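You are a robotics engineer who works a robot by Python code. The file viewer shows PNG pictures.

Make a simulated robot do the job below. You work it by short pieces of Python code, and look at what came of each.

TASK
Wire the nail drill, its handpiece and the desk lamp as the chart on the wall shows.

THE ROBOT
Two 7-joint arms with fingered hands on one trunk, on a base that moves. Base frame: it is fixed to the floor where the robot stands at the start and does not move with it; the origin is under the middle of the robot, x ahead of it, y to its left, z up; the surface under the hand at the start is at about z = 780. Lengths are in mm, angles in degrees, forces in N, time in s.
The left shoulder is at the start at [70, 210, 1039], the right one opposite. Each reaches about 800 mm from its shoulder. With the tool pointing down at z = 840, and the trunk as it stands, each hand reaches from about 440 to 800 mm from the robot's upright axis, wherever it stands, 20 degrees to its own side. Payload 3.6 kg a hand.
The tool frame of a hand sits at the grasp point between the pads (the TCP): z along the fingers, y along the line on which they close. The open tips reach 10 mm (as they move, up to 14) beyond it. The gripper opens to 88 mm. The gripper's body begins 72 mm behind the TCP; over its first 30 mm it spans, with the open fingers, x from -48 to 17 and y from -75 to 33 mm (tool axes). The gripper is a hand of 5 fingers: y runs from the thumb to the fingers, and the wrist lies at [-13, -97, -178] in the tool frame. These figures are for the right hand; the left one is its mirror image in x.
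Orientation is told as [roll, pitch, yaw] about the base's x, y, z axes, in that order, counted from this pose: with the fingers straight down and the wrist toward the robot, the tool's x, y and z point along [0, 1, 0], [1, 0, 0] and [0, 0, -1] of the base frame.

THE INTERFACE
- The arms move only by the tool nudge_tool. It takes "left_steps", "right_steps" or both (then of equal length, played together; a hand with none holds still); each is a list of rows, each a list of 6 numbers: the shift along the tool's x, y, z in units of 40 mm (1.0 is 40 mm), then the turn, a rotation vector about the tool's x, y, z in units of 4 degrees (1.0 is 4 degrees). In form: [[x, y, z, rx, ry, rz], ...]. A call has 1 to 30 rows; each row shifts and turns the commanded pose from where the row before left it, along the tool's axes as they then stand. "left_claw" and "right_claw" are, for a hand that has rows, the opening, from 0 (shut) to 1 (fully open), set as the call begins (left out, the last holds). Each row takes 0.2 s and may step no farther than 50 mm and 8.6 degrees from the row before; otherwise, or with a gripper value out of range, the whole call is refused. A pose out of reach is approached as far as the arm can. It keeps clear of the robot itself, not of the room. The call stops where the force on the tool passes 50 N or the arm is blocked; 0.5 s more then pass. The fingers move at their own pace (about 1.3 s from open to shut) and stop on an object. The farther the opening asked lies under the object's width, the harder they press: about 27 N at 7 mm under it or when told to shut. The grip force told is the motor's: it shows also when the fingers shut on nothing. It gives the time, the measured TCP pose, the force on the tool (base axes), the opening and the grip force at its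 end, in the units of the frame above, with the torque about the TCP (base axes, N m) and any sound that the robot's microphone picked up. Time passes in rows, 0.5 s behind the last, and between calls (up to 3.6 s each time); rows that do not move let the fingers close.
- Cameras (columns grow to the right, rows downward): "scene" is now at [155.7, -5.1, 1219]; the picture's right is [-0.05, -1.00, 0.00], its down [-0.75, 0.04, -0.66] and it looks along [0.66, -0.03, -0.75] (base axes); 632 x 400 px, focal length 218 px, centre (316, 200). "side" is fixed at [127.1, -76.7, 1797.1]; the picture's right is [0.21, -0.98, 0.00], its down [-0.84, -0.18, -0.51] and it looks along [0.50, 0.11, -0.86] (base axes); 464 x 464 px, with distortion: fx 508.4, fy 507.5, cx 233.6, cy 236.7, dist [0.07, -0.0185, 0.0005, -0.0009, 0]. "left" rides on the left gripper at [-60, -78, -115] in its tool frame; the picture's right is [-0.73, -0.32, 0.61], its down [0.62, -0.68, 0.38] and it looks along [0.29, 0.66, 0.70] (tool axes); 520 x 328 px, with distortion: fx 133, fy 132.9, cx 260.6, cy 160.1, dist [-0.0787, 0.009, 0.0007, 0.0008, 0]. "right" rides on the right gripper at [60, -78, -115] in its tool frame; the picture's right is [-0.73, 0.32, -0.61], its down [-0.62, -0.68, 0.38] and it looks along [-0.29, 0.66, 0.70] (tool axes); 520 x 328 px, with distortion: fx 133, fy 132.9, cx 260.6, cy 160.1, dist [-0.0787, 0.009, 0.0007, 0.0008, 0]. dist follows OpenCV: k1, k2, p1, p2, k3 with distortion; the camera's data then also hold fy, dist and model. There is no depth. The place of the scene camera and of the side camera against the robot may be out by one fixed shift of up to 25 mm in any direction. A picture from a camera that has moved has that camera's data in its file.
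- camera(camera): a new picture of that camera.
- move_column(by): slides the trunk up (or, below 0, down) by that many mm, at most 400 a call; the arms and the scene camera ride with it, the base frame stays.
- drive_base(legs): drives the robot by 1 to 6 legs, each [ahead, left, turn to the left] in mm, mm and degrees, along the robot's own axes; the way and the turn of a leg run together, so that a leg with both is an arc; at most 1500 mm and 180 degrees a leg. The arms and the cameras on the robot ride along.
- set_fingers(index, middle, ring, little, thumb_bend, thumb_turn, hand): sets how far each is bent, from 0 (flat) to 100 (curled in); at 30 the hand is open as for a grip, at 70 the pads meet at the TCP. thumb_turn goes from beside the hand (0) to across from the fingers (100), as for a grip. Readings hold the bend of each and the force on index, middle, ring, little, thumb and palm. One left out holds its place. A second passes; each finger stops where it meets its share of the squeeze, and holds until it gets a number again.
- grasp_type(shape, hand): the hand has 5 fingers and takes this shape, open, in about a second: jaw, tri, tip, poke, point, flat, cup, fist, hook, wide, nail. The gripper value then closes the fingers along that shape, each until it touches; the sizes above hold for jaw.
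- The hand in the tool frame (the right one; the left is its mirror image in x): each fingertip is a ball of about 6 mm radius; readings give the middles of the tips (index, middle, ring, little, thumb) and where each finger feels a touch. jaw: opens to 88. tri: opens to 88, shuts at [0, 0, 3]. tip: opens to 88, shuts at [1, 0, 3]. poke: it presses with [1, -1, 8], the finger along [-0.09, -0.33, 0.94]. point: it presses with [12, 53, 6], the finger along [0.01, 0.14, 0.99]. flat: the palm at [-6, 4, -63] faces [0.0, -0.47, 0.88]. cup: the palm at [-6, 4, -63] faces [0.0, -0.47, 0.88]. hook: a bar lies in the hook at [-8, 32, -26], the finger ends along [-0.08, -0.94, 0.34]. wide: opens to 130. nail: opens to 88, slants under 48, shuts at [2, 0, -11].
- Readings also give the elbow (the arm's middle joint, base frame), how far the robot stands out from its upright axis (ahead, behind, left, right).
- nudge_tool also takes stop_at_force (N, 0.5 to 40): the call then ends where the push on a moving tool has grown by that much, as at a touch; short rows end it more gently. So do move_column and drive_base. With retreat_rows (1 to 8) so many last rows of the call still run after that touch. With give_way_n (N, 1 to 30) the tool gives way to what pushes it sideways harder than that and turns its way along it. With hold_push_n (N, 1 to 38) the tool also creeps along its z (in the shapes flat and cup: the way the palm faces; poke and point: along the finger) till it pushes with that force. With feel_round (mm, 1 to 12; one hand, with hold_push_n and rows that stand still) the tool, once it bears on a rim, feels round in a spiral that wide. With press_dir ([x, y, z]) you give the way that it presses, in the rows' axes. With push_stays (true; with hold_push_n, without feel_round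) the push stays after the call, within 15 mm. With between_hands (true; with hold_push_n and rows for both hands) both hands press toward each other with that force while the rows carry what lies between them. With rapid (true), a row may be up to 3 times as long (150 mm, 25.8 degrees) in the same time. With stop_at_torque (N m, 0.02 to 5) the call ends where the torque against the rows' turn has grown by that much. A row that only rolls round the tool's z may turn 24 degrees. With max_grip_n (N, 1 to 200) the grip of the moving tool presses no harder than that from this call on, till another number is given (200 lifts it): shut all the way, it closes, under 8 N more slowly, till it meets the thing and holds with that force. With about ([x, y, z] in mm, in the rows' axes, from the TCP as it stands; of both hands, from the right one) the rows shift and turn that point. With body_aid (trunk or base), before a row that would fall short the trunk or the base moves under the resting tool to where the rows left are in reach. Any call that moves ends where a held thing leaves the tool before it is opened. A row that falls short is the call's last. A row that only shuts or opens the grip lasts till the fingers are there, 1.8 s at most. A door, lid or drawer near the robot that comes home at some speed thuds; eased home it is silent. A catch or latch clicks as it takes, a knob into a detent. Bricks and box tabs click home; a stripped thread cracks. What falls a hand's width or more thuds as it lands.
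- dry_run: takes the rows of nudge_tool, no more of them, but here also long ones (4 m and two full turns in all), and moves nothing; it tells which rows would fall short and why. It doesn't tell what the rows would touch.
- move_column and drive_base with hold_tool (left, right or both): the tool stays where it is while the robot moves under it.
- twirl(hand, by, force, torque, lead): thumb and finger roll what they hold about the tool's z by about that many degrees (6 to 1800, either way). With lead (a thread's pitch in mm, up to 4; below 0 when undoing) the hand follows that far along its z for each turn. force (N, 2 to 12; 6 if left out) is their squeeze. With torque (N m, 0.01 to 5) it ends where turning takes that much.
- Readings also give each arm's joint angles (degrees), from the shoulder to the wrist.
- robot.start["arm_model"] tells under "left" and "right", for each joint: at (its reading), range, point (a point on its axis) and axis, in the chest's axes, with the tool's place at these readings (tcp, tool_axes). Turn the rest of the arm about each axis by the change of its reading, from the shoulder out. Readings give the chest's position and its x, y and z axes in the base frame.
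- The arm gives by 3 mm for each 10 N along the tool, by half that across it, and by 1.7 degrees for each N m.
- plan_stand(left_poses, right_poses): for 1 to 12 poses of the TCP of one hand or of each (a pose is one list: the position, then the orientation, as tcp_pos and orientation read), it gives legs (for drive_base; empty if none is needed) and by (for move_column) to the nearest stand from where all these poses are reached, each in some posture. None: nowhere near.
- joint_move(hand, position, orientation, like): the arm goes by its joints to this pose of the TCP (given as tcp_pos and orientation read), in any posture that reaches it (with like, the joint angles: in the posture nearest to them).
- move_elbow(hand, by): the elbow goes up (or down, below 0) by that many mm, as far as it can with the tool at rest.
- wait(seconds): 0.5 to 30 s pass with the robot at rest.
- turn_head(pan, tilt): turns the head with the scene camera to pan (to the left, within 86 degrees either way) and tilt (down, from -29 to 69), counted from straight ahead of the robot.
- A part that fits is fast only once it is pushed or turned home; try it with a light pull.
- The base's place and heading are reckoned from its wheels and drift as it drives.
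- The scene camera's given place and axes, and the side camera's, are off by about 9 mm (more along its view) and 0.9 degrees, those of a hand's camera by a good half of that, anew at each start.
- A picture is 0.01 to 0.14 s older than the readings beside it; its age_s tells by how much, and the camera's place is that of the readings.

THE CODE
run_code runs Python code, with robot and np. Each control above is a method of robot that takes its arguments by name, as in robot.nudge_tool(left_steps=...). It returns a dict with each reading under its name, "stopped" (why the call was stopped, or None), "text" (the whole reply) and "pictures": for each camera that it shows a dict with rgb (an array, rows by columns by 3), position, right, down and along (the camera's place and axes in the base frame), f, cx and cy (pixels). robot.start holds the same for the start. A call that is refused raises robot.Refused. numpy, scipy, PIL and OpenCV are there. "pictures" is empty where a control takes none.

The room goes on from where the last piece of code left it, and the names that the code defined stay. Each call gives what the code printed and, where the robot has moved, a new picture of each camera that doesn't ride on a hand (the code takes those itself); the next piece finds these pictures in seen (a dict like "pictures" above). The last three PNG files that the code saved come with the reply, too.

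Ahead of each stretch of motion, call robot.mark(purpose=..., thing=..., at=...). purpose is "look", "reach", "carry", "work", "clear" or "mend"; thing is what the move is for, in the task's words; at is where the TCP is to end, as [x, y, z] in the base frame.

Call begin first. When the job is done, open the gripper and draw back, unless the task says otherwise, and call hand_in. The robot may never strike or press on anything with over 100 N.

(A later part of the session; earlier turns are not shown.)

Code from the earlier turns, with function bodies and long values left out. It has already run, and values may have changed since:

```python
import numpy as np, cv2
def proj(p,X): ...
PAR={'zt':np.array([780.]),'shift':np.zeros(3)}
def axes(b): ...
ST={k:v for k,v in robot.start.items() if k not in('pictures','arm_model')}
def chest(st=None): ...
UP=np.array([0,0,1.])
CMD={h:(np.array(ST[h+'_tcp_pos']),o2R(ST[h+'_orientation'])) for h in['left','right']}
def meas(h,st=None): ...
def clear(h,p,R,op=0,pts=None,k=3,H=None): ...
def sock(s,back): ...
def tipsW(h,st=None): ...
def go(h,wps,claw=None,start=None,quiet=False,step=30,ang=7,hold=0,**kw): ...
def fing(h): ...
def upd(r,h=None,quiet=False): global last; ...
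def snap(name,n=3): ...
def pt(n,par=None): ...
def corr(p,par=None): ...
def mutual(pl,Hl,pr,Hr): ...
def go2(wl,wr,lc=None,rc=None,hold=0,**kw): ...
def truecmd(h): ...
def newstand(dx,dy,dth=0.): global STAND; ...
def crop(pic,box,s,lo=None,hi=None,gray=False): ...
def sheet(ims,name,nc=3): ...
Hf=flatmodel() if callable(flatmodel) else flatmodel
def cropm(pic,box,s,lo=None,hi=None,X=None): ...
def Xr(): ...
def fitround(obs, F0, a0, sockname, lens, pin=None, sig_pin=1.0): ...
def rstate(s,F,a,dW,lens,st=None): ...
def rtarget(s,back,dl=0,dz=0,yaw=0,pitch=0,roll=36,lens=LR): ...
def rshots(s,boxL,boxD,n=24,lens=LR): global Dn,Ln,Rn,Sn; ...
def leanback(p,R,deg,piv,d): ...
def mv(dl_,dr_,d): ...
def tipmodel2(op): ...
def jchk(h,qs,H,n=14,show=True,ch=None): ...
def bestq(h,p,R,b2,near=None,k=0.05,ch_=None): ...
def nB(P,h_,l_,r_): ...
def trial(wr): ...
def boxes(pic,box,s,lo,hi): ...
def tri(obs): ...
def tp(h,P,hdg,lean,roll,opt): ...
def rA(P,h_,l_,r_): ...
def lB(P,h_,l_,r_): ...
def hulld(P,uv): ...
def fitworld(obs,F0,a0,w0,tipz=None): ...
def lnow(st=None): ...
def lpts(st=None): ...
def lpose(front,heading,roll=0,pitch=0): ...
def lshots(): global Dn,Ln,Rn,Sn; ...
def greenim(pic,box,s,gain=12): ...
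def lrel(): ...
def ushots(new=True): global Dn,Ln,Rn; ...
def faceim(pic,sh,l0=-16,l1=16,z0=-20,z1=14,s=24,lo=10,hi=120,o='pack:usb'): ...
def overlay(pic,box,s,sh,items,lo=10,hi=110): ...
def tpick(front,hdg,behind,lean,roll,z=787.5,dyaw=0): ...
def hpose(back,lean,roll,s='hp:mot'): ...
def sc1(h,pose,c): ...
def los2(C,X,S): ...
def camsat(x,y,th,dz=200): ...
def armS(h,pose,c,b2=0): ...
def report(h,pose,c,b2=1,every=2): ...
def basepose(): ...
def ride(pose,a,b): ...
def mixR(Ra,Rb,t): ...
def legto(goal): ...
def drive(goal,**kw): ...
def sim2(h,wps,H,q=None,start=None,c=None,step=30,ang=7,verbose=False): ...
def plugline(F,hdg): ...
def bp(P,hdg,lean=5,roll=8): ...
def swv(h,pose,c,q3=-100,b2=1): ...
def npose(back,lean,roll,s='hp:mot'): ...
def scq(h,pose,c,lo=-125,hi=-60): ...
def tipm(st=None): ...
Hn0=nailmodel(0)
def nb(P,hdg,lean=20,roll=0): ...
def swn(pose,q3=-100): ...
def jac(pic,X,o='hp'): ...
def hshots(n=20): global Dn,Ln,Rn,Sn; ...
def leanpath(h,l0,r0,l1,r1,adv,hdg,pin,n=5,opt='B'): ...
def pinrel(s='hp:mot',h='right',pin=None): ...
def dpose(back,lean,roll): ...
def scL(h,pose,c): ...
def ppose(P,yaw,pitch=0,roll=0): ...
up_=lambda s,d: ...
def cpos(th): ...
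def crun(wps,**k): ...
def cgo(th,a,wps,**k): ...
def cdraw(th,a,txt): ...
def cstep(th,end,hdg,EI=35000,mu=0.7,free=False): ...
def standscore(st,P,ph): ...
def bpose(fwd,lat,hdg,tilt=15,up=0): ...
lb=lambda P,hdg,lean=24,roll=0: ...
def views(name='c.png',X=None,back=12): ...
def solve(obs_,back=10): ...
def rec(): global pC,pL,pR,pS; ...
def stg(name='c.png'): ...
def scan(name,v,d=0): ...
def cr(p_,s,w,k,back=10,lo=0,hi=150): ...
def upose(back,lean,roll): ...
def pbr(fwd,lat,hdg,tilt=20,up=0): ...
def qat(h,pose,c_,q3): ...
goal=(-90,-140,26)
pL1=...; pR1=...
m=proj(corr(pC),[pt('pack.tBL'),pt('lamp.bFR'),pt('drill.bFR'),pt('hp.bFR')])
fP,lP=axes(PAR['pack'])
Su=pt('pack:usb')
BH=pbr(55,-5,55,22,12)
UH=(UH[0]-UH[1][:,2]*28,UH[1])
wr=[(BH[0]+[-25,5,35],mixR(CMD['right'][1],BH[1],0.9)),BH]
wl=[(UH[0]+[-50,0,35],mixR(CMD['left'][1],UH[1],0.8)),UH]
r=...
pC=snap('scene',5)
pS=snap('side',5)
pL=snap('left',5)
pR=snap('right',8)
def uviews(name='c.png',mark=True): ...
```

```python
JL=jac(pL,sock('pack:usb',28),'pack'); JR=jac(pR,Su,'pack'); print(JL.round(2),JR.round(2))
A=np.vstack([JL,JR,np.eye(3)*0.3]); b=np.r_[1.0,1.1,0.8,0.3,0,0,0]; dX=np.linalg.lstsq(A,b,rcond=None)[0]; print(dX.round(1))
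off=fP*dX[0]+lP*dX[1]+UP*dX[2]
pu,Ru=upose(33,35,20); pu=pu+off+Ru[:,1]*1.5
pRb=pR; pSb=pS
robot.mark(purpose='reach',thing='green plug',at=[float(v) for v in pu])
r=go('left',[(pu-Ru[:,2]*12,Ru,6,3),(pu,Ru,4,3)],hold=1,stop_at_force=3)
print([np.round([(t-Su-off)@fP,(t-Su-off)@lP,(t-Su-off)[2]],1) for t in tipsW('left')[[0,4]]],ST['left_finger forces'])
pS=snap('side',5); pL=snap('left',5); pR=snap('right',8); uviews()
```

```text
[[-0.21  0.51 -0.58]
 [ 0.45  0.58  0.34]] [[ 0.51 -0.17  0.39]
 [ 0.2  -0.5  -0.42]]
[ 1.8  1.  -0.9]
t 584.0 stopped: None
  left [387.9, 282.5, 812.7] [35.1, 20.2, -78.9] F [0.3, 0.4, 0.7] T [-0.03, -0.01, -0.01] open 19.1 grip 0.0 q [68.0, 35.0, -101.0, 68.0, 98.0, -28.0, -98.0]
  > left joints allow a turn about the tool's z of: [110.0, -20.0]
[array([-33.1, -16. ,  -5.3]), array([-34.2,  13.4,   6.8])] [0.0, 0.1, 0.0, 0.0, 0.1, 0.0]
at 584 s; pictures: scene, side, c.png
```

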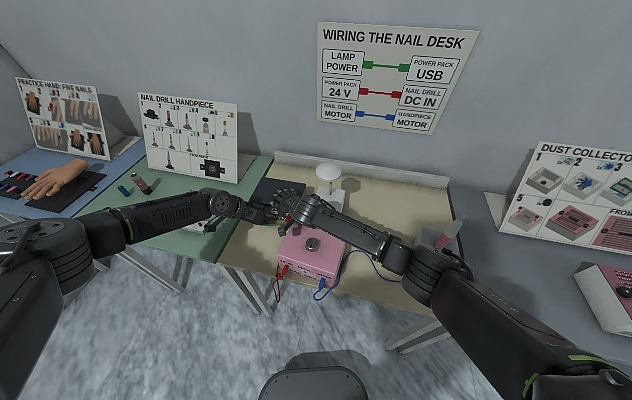

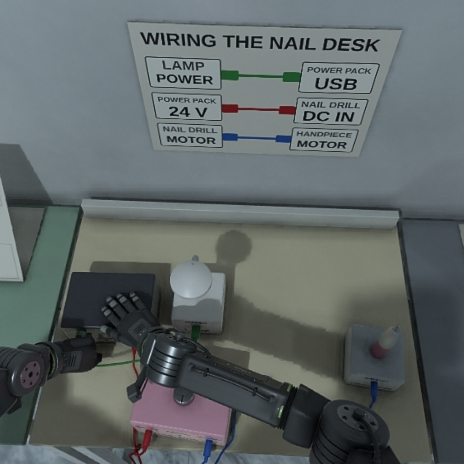

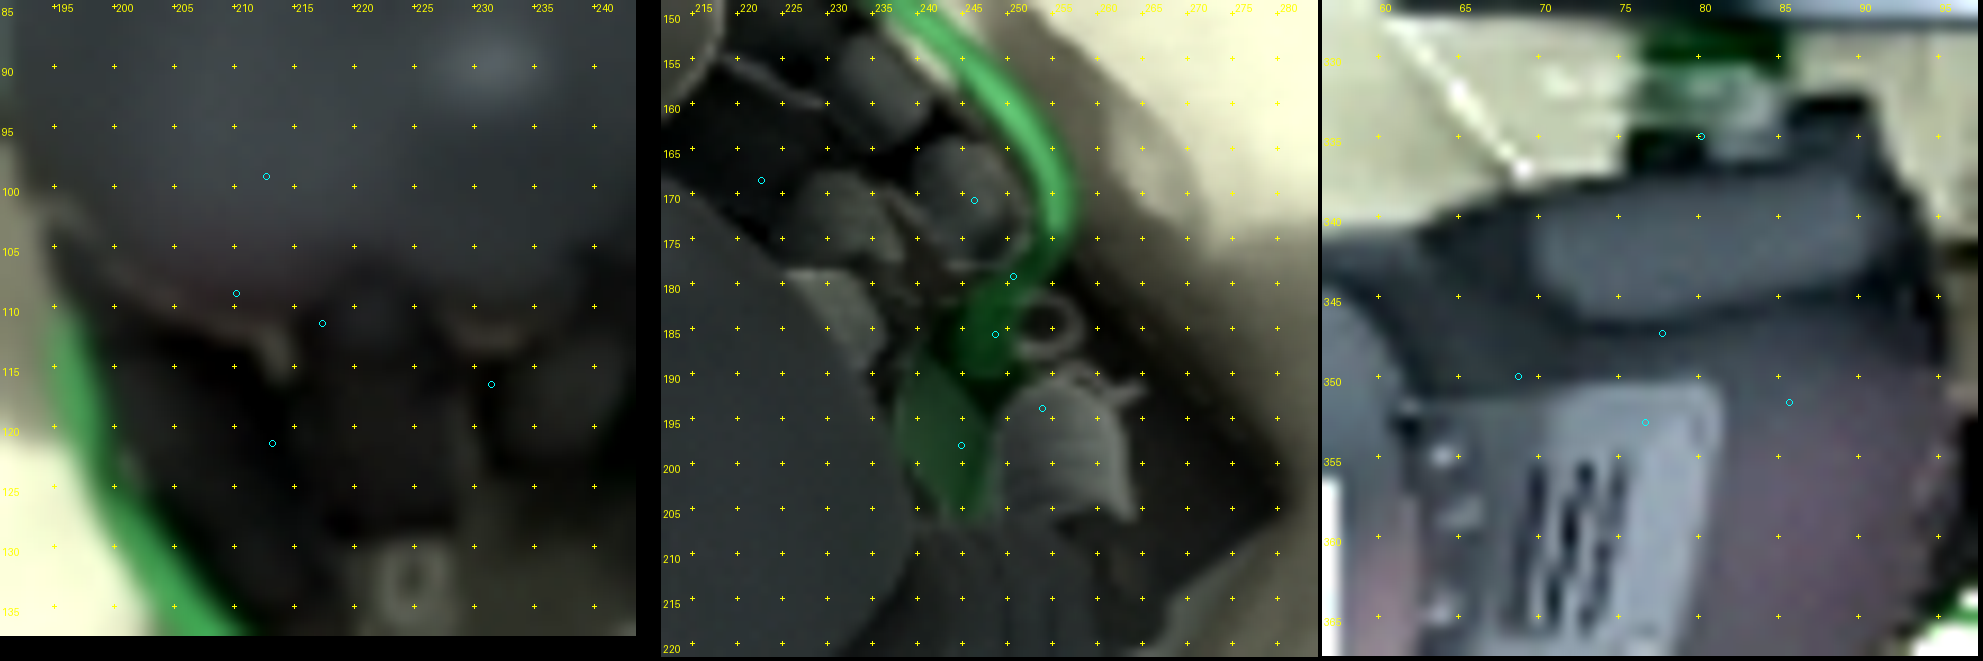

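```python
def urel(): 
    pm,Rm=meas('left'); F=np.array(ST['left_contact_force']); T=[np.round([(t-Su-off)@fP,(t-Su-off)@lP,(t-Su-off)[2]],1).tolist() for t in tipsW('left')[[0,4]]]
    C=[None if t is None else np.round([(pm+Rm@t-Su-off)@fP,(pm+Rm@t-Su-off)@lP,(pm+Rm@t-Su-off)[2]],1).tolist() for t in (ST['left_touch'][0],ST['left_touch'][4])]
    print('tips',T,'touch',C,'F',np.round([F@fP,F@lP,F[2]],1),ST['left_finger forces'],'R',ST['right_contact_force'])
robot.mark(purpose='work',thing='green plug',at=[float(v) for v in pu+fP*4])
p0,R0=CMD['left']
r=upd(robot.nudge_tool(left_steps=[[0]*6],left_claw=0.0,max_grip_n=10),'left'); urel()
if ST['left_finger forces'][0]>3 and ST['left_finger forces'][4]>3:
    r=go('left',[(p0+fP*7,R0,1.5,2)],hold=2,stop_at_force=10,max_grip_n=14); urel()
pS=snap('side',5); pL=snap('left',5); pR=snap('right',8); uviews(mark=False)
```

```text
t 585.2 stopped: None
  left [388.1, 285.0, 812.6] [35.2, 20.3, -78.7] F [-0.6, 2.3, 0.1] T [0.02, -0.05, 0.03] open 2.1 grip 4.1 q [68.0, 35.0, -101.0, 68.0, 98.0, -29.0, -98.0]
  > left joints allow a turn about the tool's z of: [110.0, -20.0]
tips [[-35.3, -1.1, -2.2], [-33.8, 10.5, 5.1]] touch [[-34.3, -2.0, 2.4], [-27.4, 6.1, 0.1]] F [-0.2  2.4  0.1] [2.6, 0.1, 0.0, 0.1, 5.1, 0.0] R [2.2, -1.2, 28.0]
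at 585 s; pictures: scene, side, c.png
```

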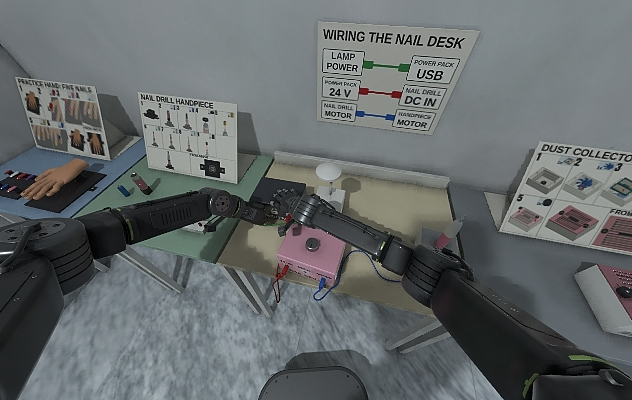

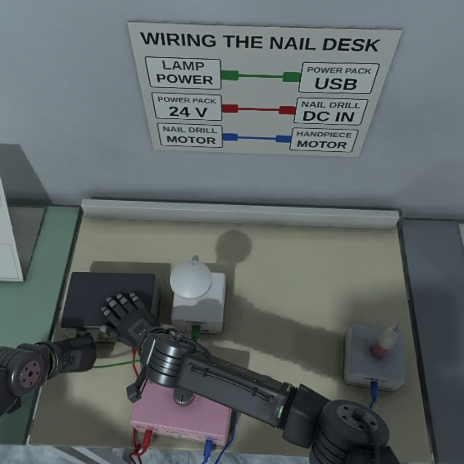

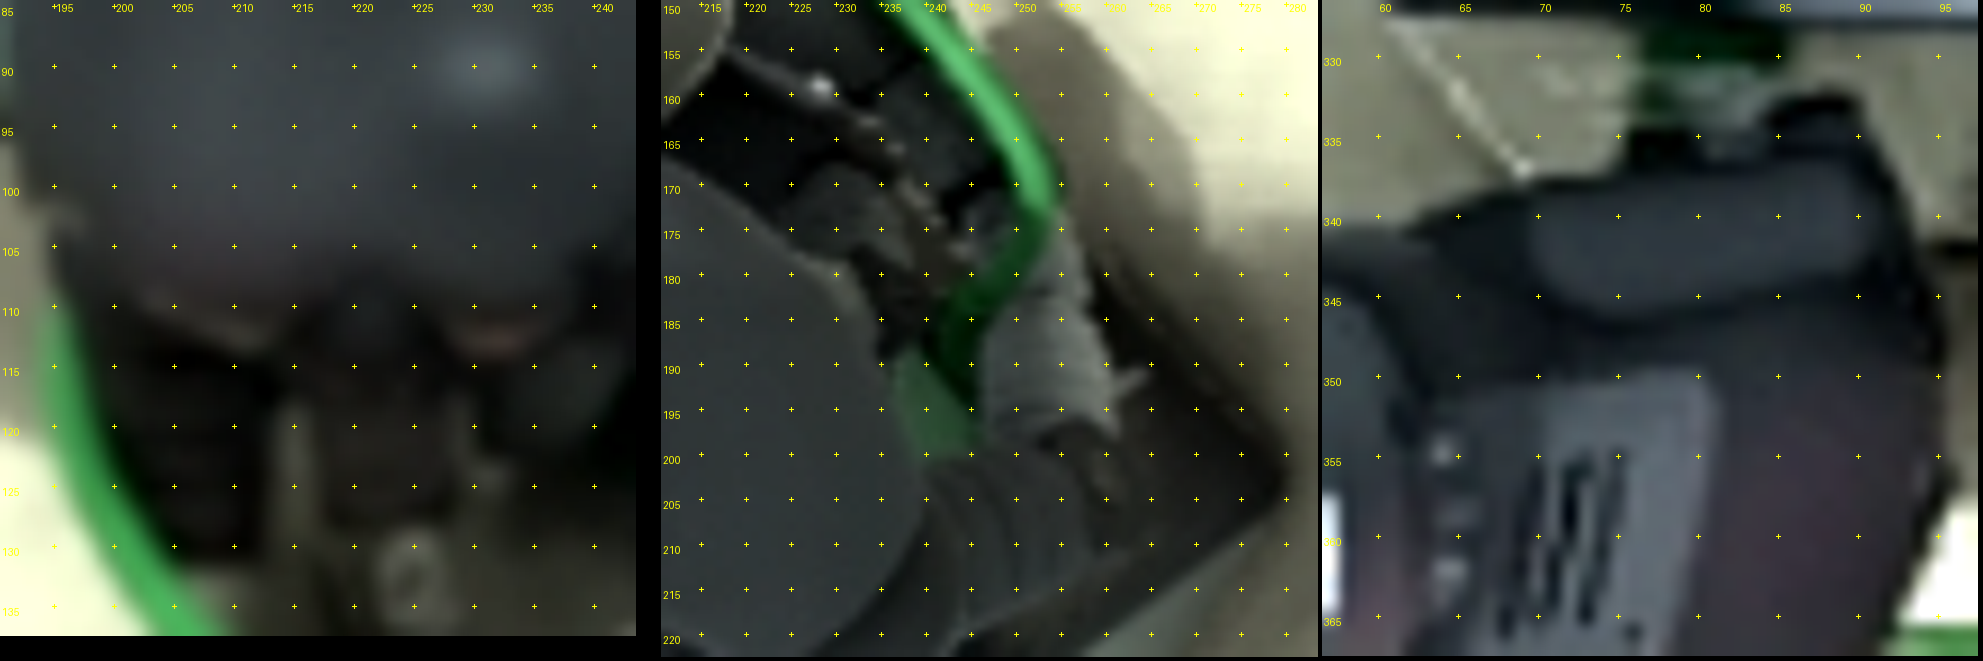

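```python
p0,R0=CMD['left']; pa=p0-fP*1+UP*2.5+lP*0.5
r=go('left',[(p0-fP*1,R0),(pa,R0),(pa+fP*0.1,R0),(pa+fP*0.2,R0)],claw=0.09,max_grip_n=27); urel()
r=go('left',[(pa+fP*10,R0,1.5,2)],hold=2,stop_at_force=8); urel()
pS=snap('side',5); pL=snap('left',5); pR=snap('right',8); uviews(mark=False)
```

```text
t 587.1 stopped: None
  left [388.2, 284.5, 815.2] [35.3, 20.2, -78.9] F [0.5, -0.8, 0.3] T [-0.04, 0.02, -0.02] open 8.5 grip 0.1 q [68.0, 35.0, -101.0, 69.0, 98.0, -29.0, -97.0]
  > left joints allow a turn about the tool's z of: [110.0, -20.0]
tips [[-31.9, -8.3, -1.2], [-32.9, 11.1, 6.9]] touch [[-34.4, -2.4, 5.0], [-27.4, 5.6, 2.7]] F [ 0.3 -0.9  0.3] [0.0, 0.0, 0.0, 0.0, 0.0, 0.0] R [0.8, 0.0, 26.4]
t 588.8 stopped: stopped in row 6 (left hand): the force on the tool changed by as much as was asked; the commanded pose now lies on the row's line, as far along as the tool got
  left [387.9, 284.0, 813.3] [35.1, 20.2, -78.9] F [-3.6, -0.2, -1.1] T [-0.01, -0.04, 0.01] open 7.8 grip 0.1 q [68.0, 35.0, -101.0, 68.0, 98.0, -29.0, -98.0]
  > left joints allow a turn about the tool's z of: [110.0, -20.0]
  > stopped in row 6 (left hand): the force on the tool changed by as much as was asked; the commanded pose now lies on the row's line, as far along as the tool got
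tips [[-33.2, -9.2, -4.0], [-34.0, 8.9, 5.4]] touch [[-28.4, -8.5, -1.7], None] F [-3.6  0.5 -1.1] [3.6, 0.0, 0.1, 0.0, 0.0, 0.0] R [2.0, 0.6, 26.9]
at 589 s; pictures: scene, side, c.png
```

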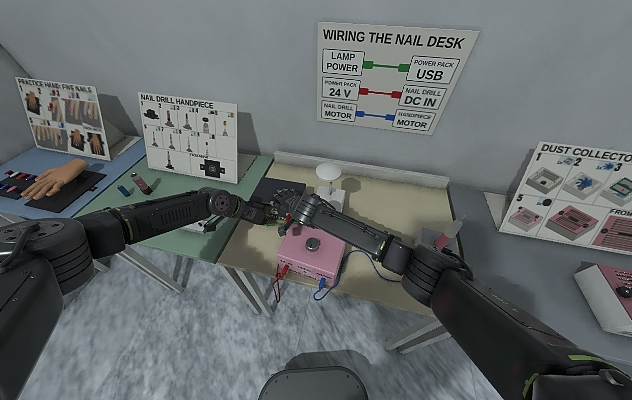

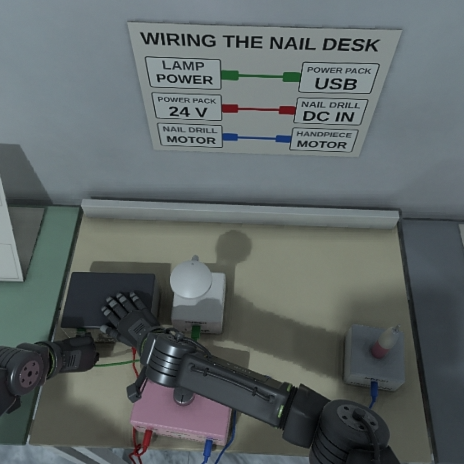

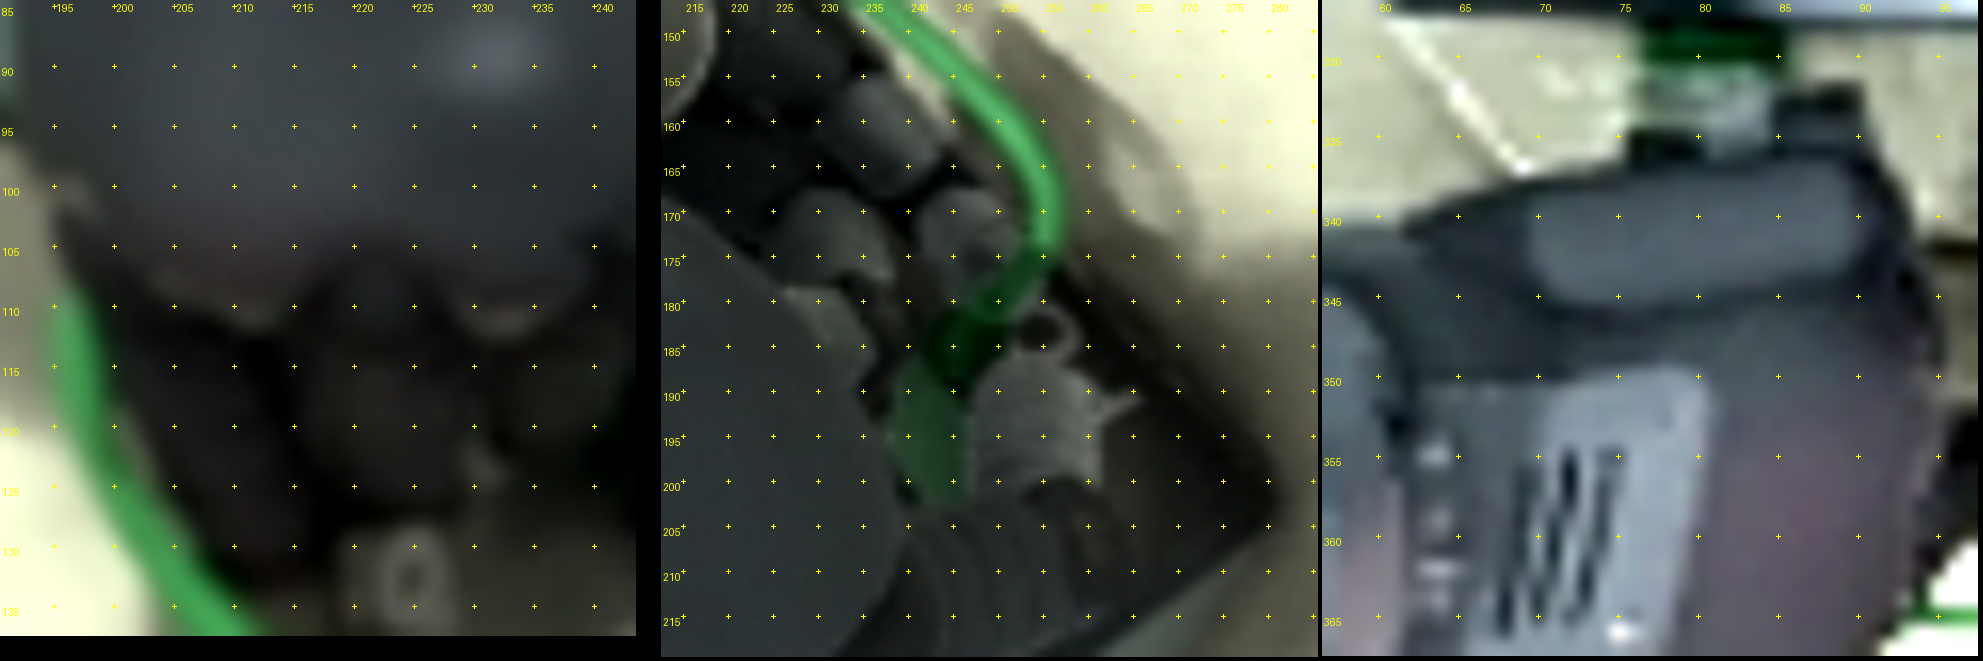

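```python
CMD['left']=(truecmd('left'),CMD['left'][1]); p0,R0=CMD['left']
r=go('left',[(p0+fP*16,R0,1.2,2)],hold=2,stop_at_force=25); urel(); print('heard:',r.get('heard'))
pS=snap('side',5); pL=snap('left',5); pR=snap('right',8); uviews(mark=False)
```

```text
t 592.6 stopped: None
  left [393.6, 287.3, 812.5] [34.9, 20.4, -79.4] F [-26.9, -1.8, -4.2] T [0.04, -0.17, -0.27] open 7.2 grip 0.0 q [67.0, 33.0, -99.0, 64.0, 100.0, -31.0, -102.0]
  > left joints allow a turn about the tool's z of: [110.0, -30.0]
tips [[-29.2, -5.2, -1.9], [-27.3, 12.7, 4.1]] touch [[-22.1, -6.2, -1.5], [-22.5, 9.7, 4.2]] F [-26.8   3.3  -4.2] [26.6, 0.0, 0.0, 0.0, 2.0, 0.0] R [8.5, 2.0, 24.6]
heard: None
at 593 s; pictures: scene, side, c.png
```

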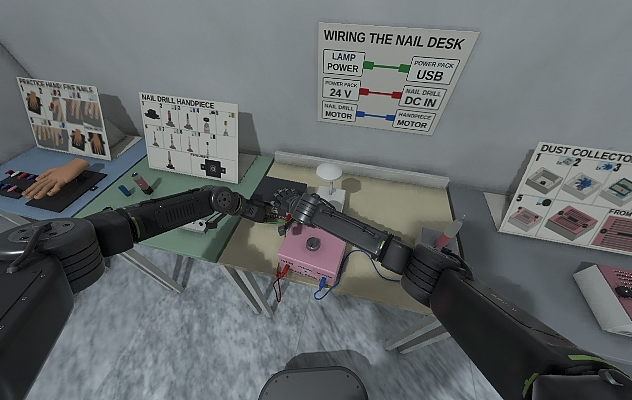

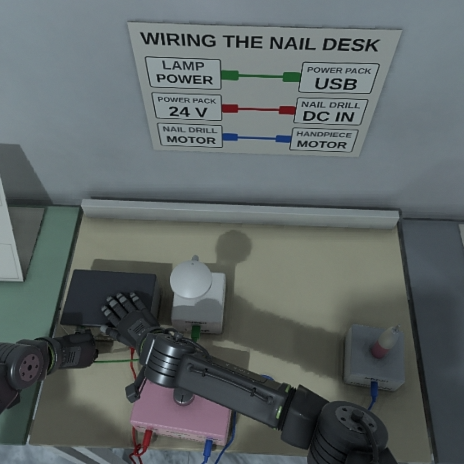

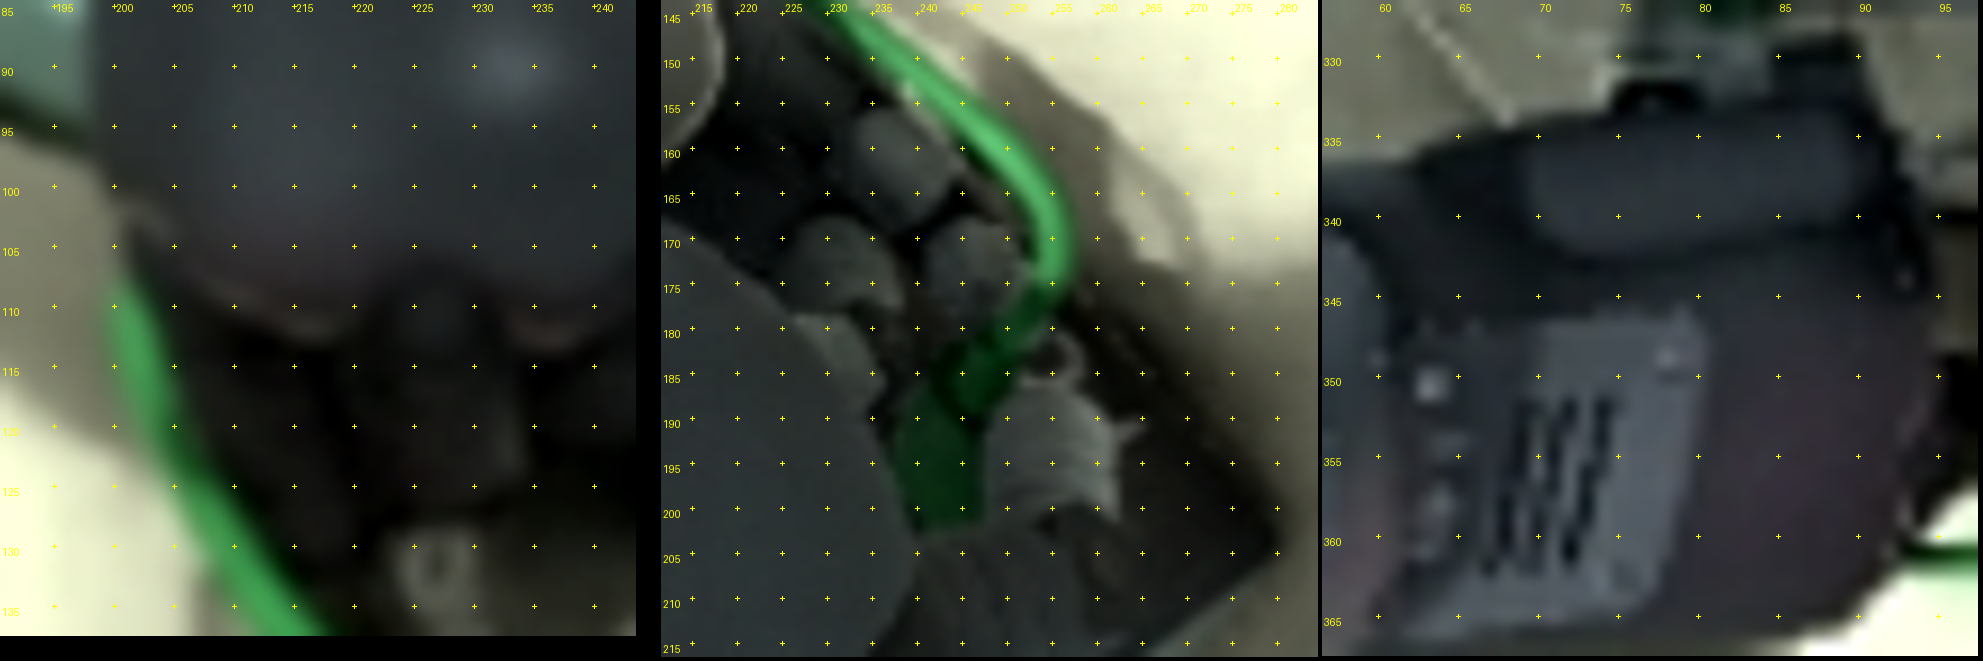

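```python
a=boxes(pSb,(55,262,170,345),8,0,160); b=boxes(pS,(55,262,170,345),8,0,160); sheet([a,b],'a.png',2)
c=chest()
for lean,roll in((44,8),(44,12),(47,12)):
    pose=upose(19,lean,roll); print(lean,roll,qat('left',pose,c,-100),qat('left',pose,c,-85),[x[0] for x in clear('left',*pose,0,None,4,Hn0) if x[1]=='pack'],mutual(pose,Hn0,meas('right'),Hf))
print(robot.start['arm_model']['left']['range'])
```

```text
44 8 [64, 34, -98, 59, 140, -26, -141] [57, 34, -84, 59, 122, -31, -133] [4] (27, 'little', 'thumb')
44 12 [64, 35, -99, 62, 130, -24, -133] [57, 35, -84, 62, 113, -29, -125] [4] (23, 'little', 'thumb')
47 12 [63, 35, -99, 63, 134, -21, -139] [56, 35, -84, 63, 116, -27, -130] [7] (25, 'little', 'thumb')
[[-66.0, 170.0], [-23.0, 147.0], [-147.0, 147.0], [2.0, 144.0], [-164.0, 164.0], [-81.0, 81.0], [-172.0, 172.0]]
at 593 s; pictures: a.png
```

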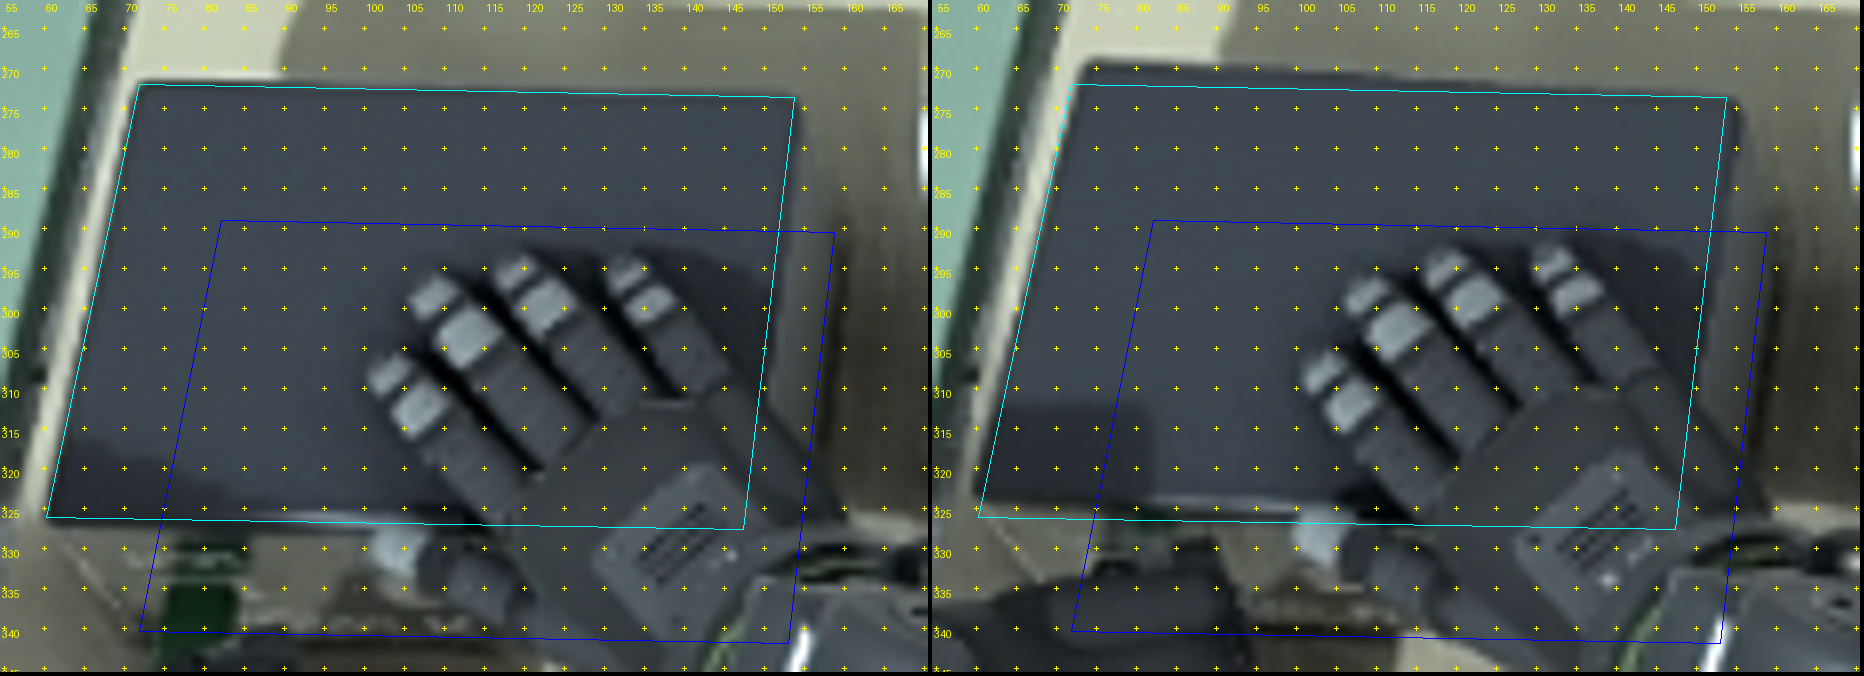

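```python
Su0=Su.copy(); PK0=PAR['pack'].copy()
PAR['pack']=np.r_[PK0[:2]+(fP*3.2+lP*1.5)[:2],PK0[2]-2.6,PK0[3:]]
yP=PAR['pack'][2]; fP,lP=axes(PAR['pack']); oP=np.r_[PAR['pack'][:2],780.2]; Su=pt('pack:usb'); off=np.zeros(3); print((Su-Su0).round(1))
p0,R0=CMD['left']
r=go('left',[(p0-fP*14,R0,5,3)],quiet=True)
def up2(back,lean,roll): 
    p,R=upose(back,lean,roll); return p+R[:,1]*1.5,R
wp=[(*up2(33,39,17),5,3),(*up2(30,46,11),5,3),(*up2(19.5,46,11),3,3)]
q=sim2('left',wp,Hn0)
r=go('left',wp,claw=0.27,hold=1,stop_at_force=4); urel()
pS=snap('side',5); pL=snap('left',5); pR=snap('right',8); uviews()
```

```text
[5.3 2.6 0. ]
n 11 min clear ((-4, 'gR', 'thumb'), [393, 284, 813]) min margin (37, [55, 34, -80, 59, 118, -32, -135]) end [55, 34, -80, 59, 118, -32, -135]
t 596.8 stopped: None
  left [408.2, 285.4, 813.4] [46.2, 11.1, -81.8] F [-0.4, -0.1, -0.4] T [0.02, 0.02, -0.01] open 24.1 grip 0.1 q [54.0, 34.0, -79.0, 60.0, 116.0, -32.0, -135.0]
  > left joints allow a turn about the tool's z of: [130.0, -120.0]
tips [[-16.6, -19.9, -3.8], [-18.1, 16.8, 2.8]] touch [None, [-11.8, 4.6, 0.2]] F [-0.4 -0.  -0.4] [0.0, 0.1, 0.0, 0.1, 0.0, 0.0] R [4.3, 2.0, 27.0]
at 597 s; pictures: scene, side, c.png
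```

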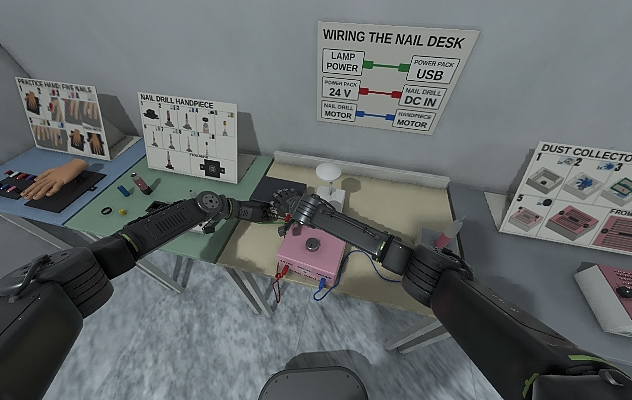

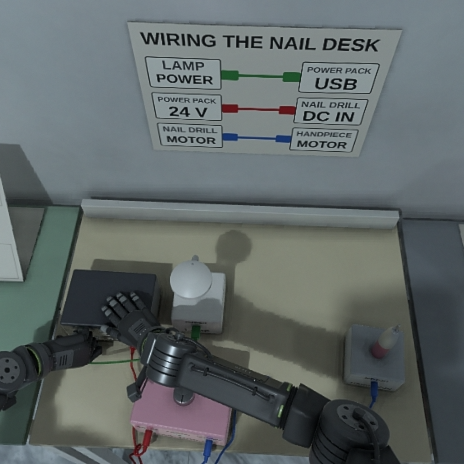

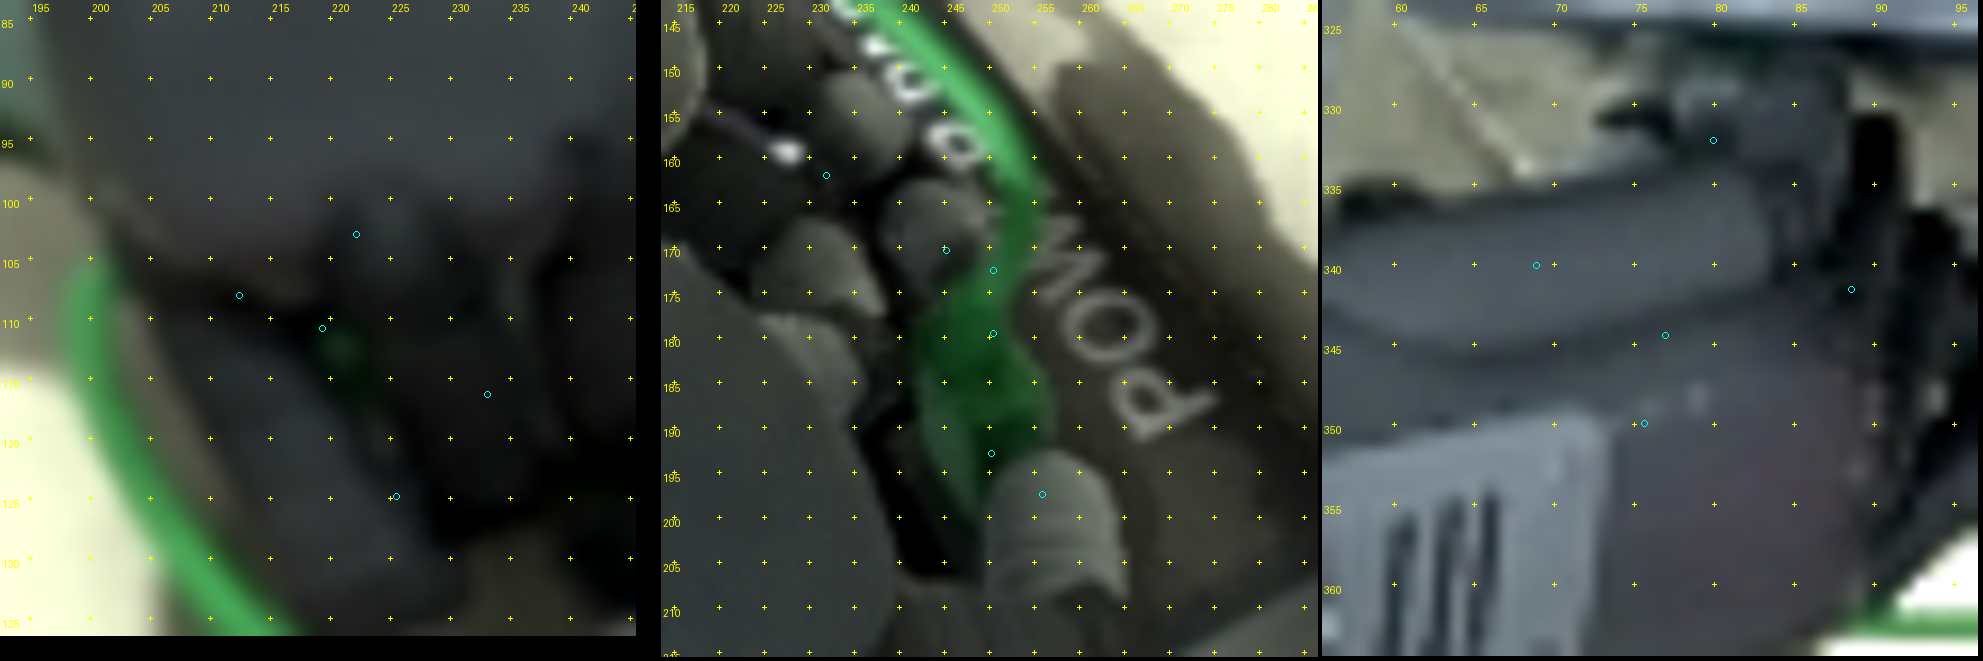

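```python
p0,R0=CMD['left']; pa=p0+UP*2+lP*1.0
r=go('left',[(pa,R0)],hold=5,claw=0.0,max_grip_n=27); urel()
pS=snap('side',5); pL=snap('left',8); pR=snap('right',5); uviews(mark=False); pL_a=pL
```

```text
t 598.6 stopped: None
  left [409.0, 285.4, 814.5] [46.2, 11.1, -81.8] F [-1.3, -2.1, -0.3] T [0.0, 0.01, -0.05] open 11.6 grip 26.6 q [54.0, 35.0, -79.0, 60.0, 116.0, -32.0, -135.0]
  > left joints allow a turn about the tool's z of: [140.0, -120.0]
tips [[-15.7, -13.5, -2.5], [-18.0, 11.3, 3.2]] touch [[-12.4, -9.6, -3.8], [-14.0, 7.3, 1.6]] F [-1.6 -1.9 -0.3] [23.3, 0.2, 0.0, 0.1, 21.8, 0.0] R [4.7, 2.0, 26.6]
at 599 s; pictures: scene, side, c.png
```

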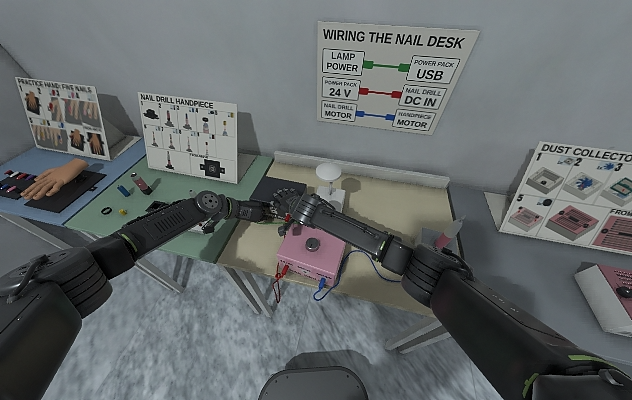

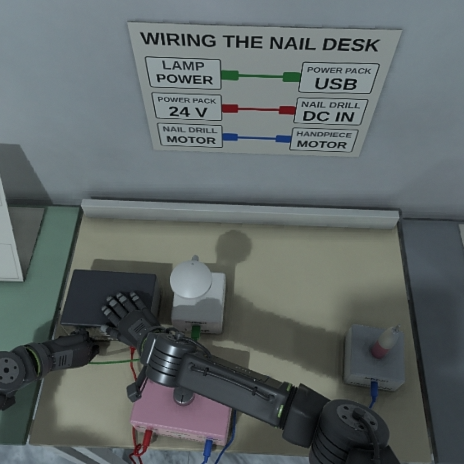

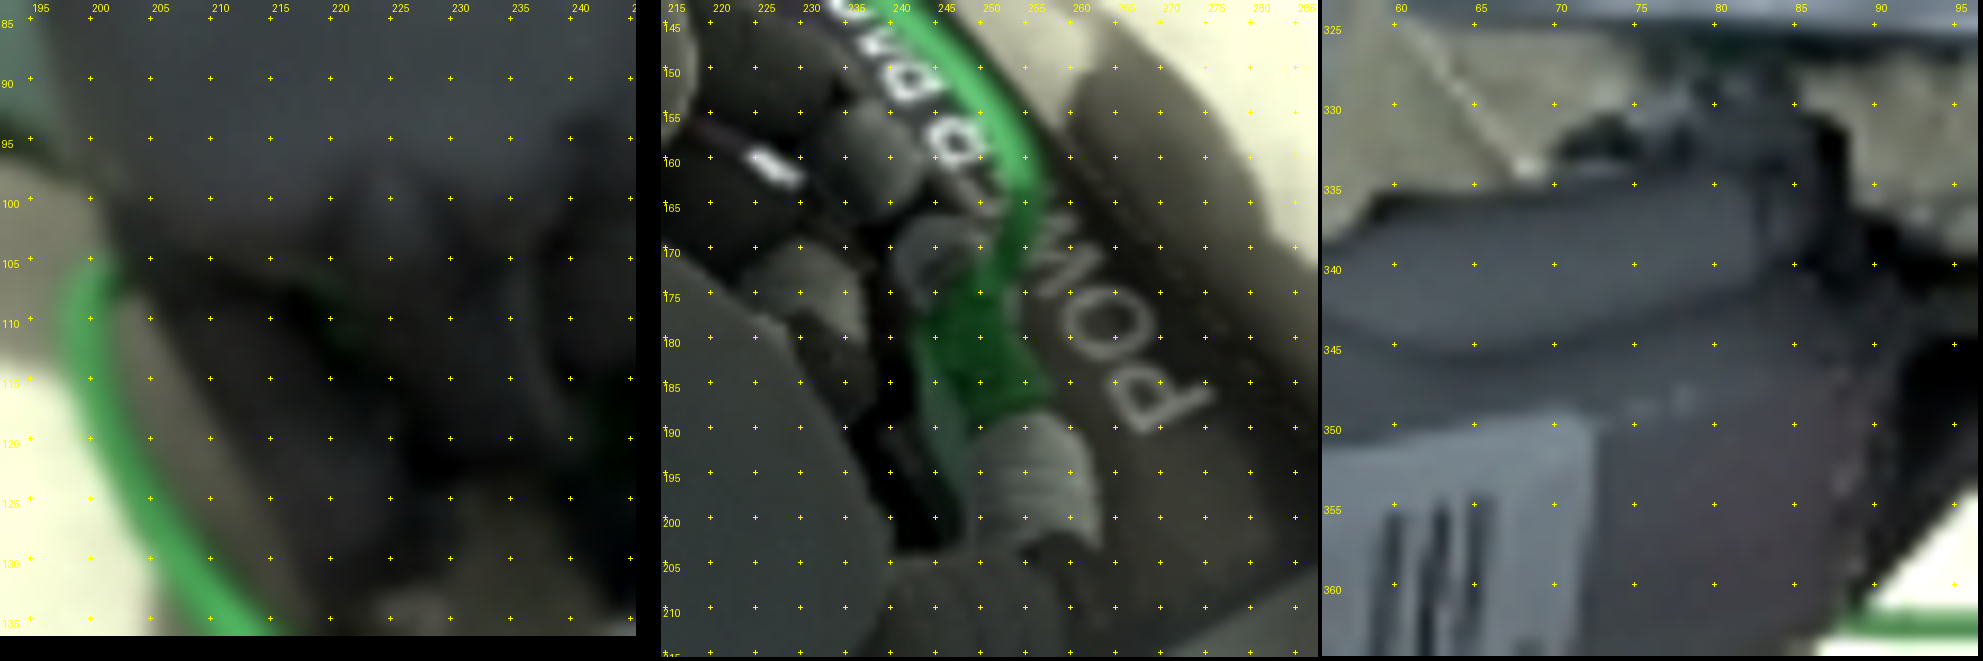

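```python
p0,R0=CMD['left']; PG0=(p0-lP*1.0,R0)
r=go('left',[(p0-fP*8.5-lP*1.0,R0,1.2,2)],hold=3,stop_at_force=15,max_grip_n=27); urel(); print('heard:',r.get('heard'))
pS=snap('side',5); pL=snap('left',8); pR=snap('right',5); pL_b=pL
sheet([crop(p_,(225,150,285,215),12,0,130) for p_ in(pL_a,pL_b)],'c.png',2)
```

```text
t 601.3 stopped: None
  left [405.3, 285.5, 815.9] [46.3, 11.1, -81.8] F [12.1, 1.3, -1.3] T [-0.06, 0.07, -0.03] open 8.6 grip 26.5 q [54.0, 36.0, -79.0, 62.0, 116.0, -31.0, -134.0]
  > left joints allow a turn about the tool's z of: [130.0, -120.0]
tips [[-20.2, -11.7, -2.1], [-21.1, 11.4, 4.0]] touch [[-16.1, -7.8, -1.7], [-17.5, 7.6, 2.4]] F [12.2 -0.4 -1.3] [20.8, 0.1, 0.0, 0.1, 19.1, 0.0] R [2.8, 0.9, 27.8]
heard: None
at 601 s; pictures: scene, side, c.png
```

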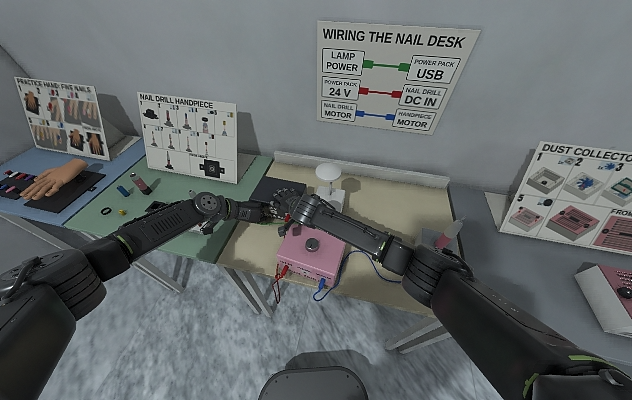

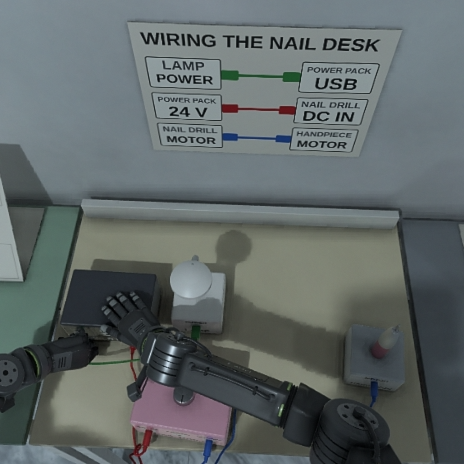

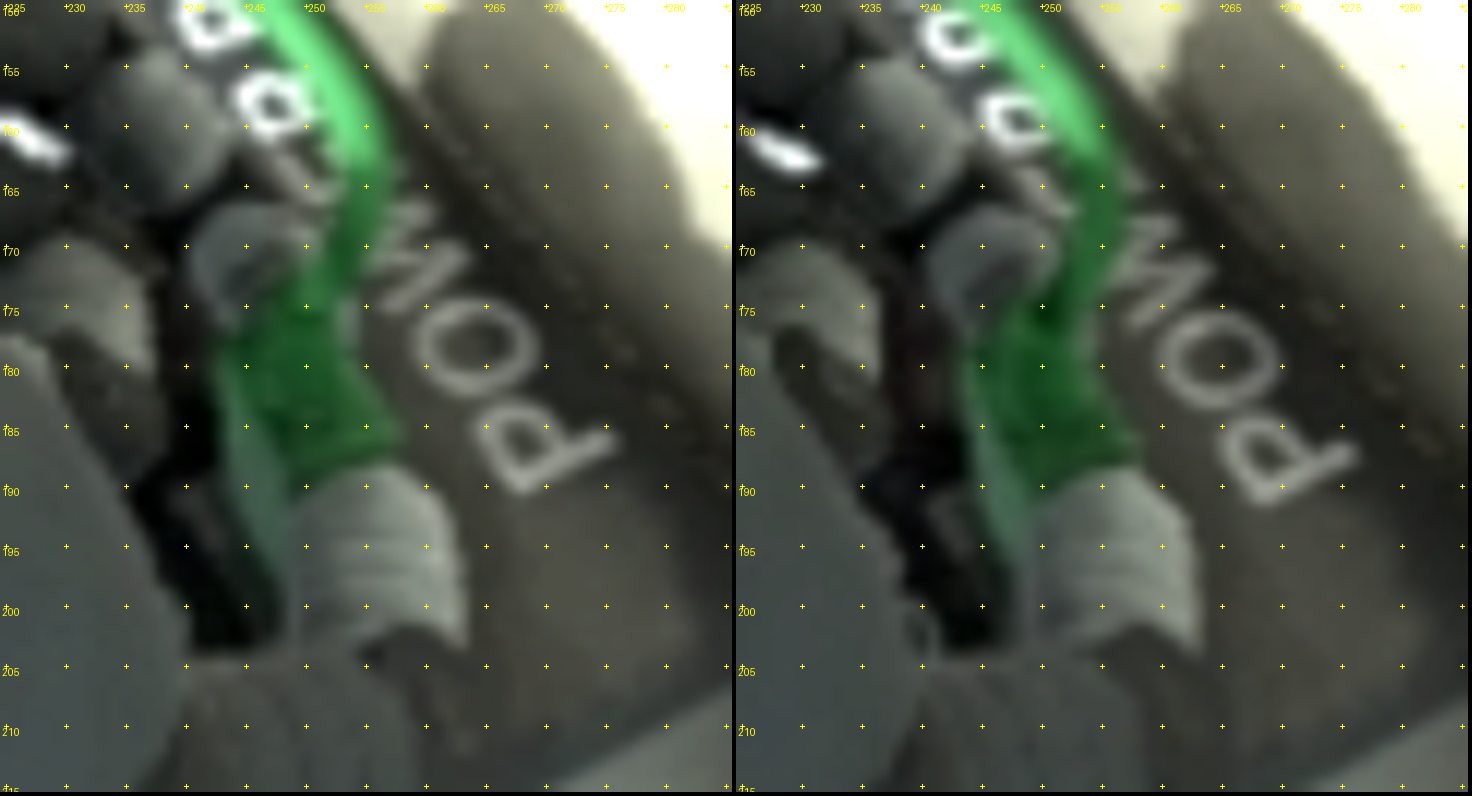

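```python
def reg(a,b,box,feat):
    A=feat(a.get('rgbf',a['rgb']).astype(np.float32)); B=feat(b.get('rgbf',b['rgb']).astype(np.float32))
    ys,xs=np.mgrid[box[1]:box[3],box[0]:box[2]].astype(np.float32); T=A[box[1]:box[3],box[0]:box[2]]; T=(T-T.mean())/T.std(); best=[]
    for du in np.arange(-3,3.01,0.1):
        for dv in np.arange(-3,3.01,0.1):
            S=cv2.remap(B,xs+np.float32(du),ys+np.float32(dv),cv2.INTER_CUBIC); best.append((((S-S.mean())/S.std()*T).mean(),du,dv))
    return np.round(max(best),2)
gray=lambda a:a.mean(2); green=lambda a:(a[...,1]-(a[...,0]+a[...,2])/2)/(a.mean(2)+15)
def cmpL(a,b):
    pa_,pb_=corr(a),corr(b)
    print('text',reg(a,b,(259,172,278,192),gray),'pred',(proj(pb_,[Su-UP*22])-proj(pa_,[Su-UP*22])).round(2))
    print('neck',reg(a,b,(249,166,258,183),green),'pred if fixed',(proj(pb_,[sock('pack:usb',32)])-proj(pa_,[sock('pack:usb',32)])).round(2))
    print('body',reg(a,b,(241,176,260,187),green),'pred if fixed',(proj(pb_,[sock('pack:usb',26)])-proj(pa_,[sock('pack:usb',26)])).round(2))
cmpL(pL_a,pL_b); print(jac(pL_b,sock('pack:usb',28),'pack').round(2))
```

```text
text [0.99 0.6  1.1 ] pred [[1.26 1.03]]
neck [0.98 0.2  1.2 ] pred if fixed [[1.92 1.62]]
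body [0.98 0.5  0.9 ] pred if fixed [[1.87 1.46]]
[[-0.02  0.46 -0.85]
 [ 0.59  0.69  0.37]]
at 601 s; pictures: none, as the robot has not moved
```

```python
p0,R0=PG0
r=go('left',[(p0,R0,2.5,2),(p0+fP*11,R0,1.2,2)],hold=3,stop_at_force=33,max_grip_n=30); urel(); print('heard:',r.get('heard'))
pS=snap('side',5); pL=snap('left',8); pR=snap('right',5); pL_c=pL
cmpL(pL_a,pL_c)
sheet([crop(p_,(225,150,285,215),10,0,130) for p_ in(pL_a,pL_b,pL_c)],'c.png',3)
```

```text
t 604.9 stopped: None
  left [413.5, 285.1, 815.6] [46.0, 11.0, -82.0] F [-16.4, -4.7, 0.3] T [-0.05, -0.06, -0.07] open 12.1 grip 26.8 q [55.0, 33.0, -80.0, 57.0, 118.0, -33.0, -136.0]
  > left joints allow a turn about the tool's z of: [140.0, -120.0]
tips [[-13.1, -13.0, -1.3], [-16.6, 11.4, 1.1]] touch [[-9.9, -7.6, -4.0], [-12.4, 7.8, -0.1]] F [-16.9  -2.3   0.3] [27.9, 0.0, 0.0, 0.0, 26.3, 0.1] R [6.9, 2.8, 26.2]
heard: None
text [ 0.98  1.5  -1.9 ] pred [[ 2.29 -2.42]]
neck [ 0.97  3.   -1.8 ] pred if fixed [[ 2.48 -3.49]]
body [ 0.97  3.   -1.7 ] pred if fixed [[ 2.39 -3.26]]
at 605 s; pictures: scene, side, c.png
```

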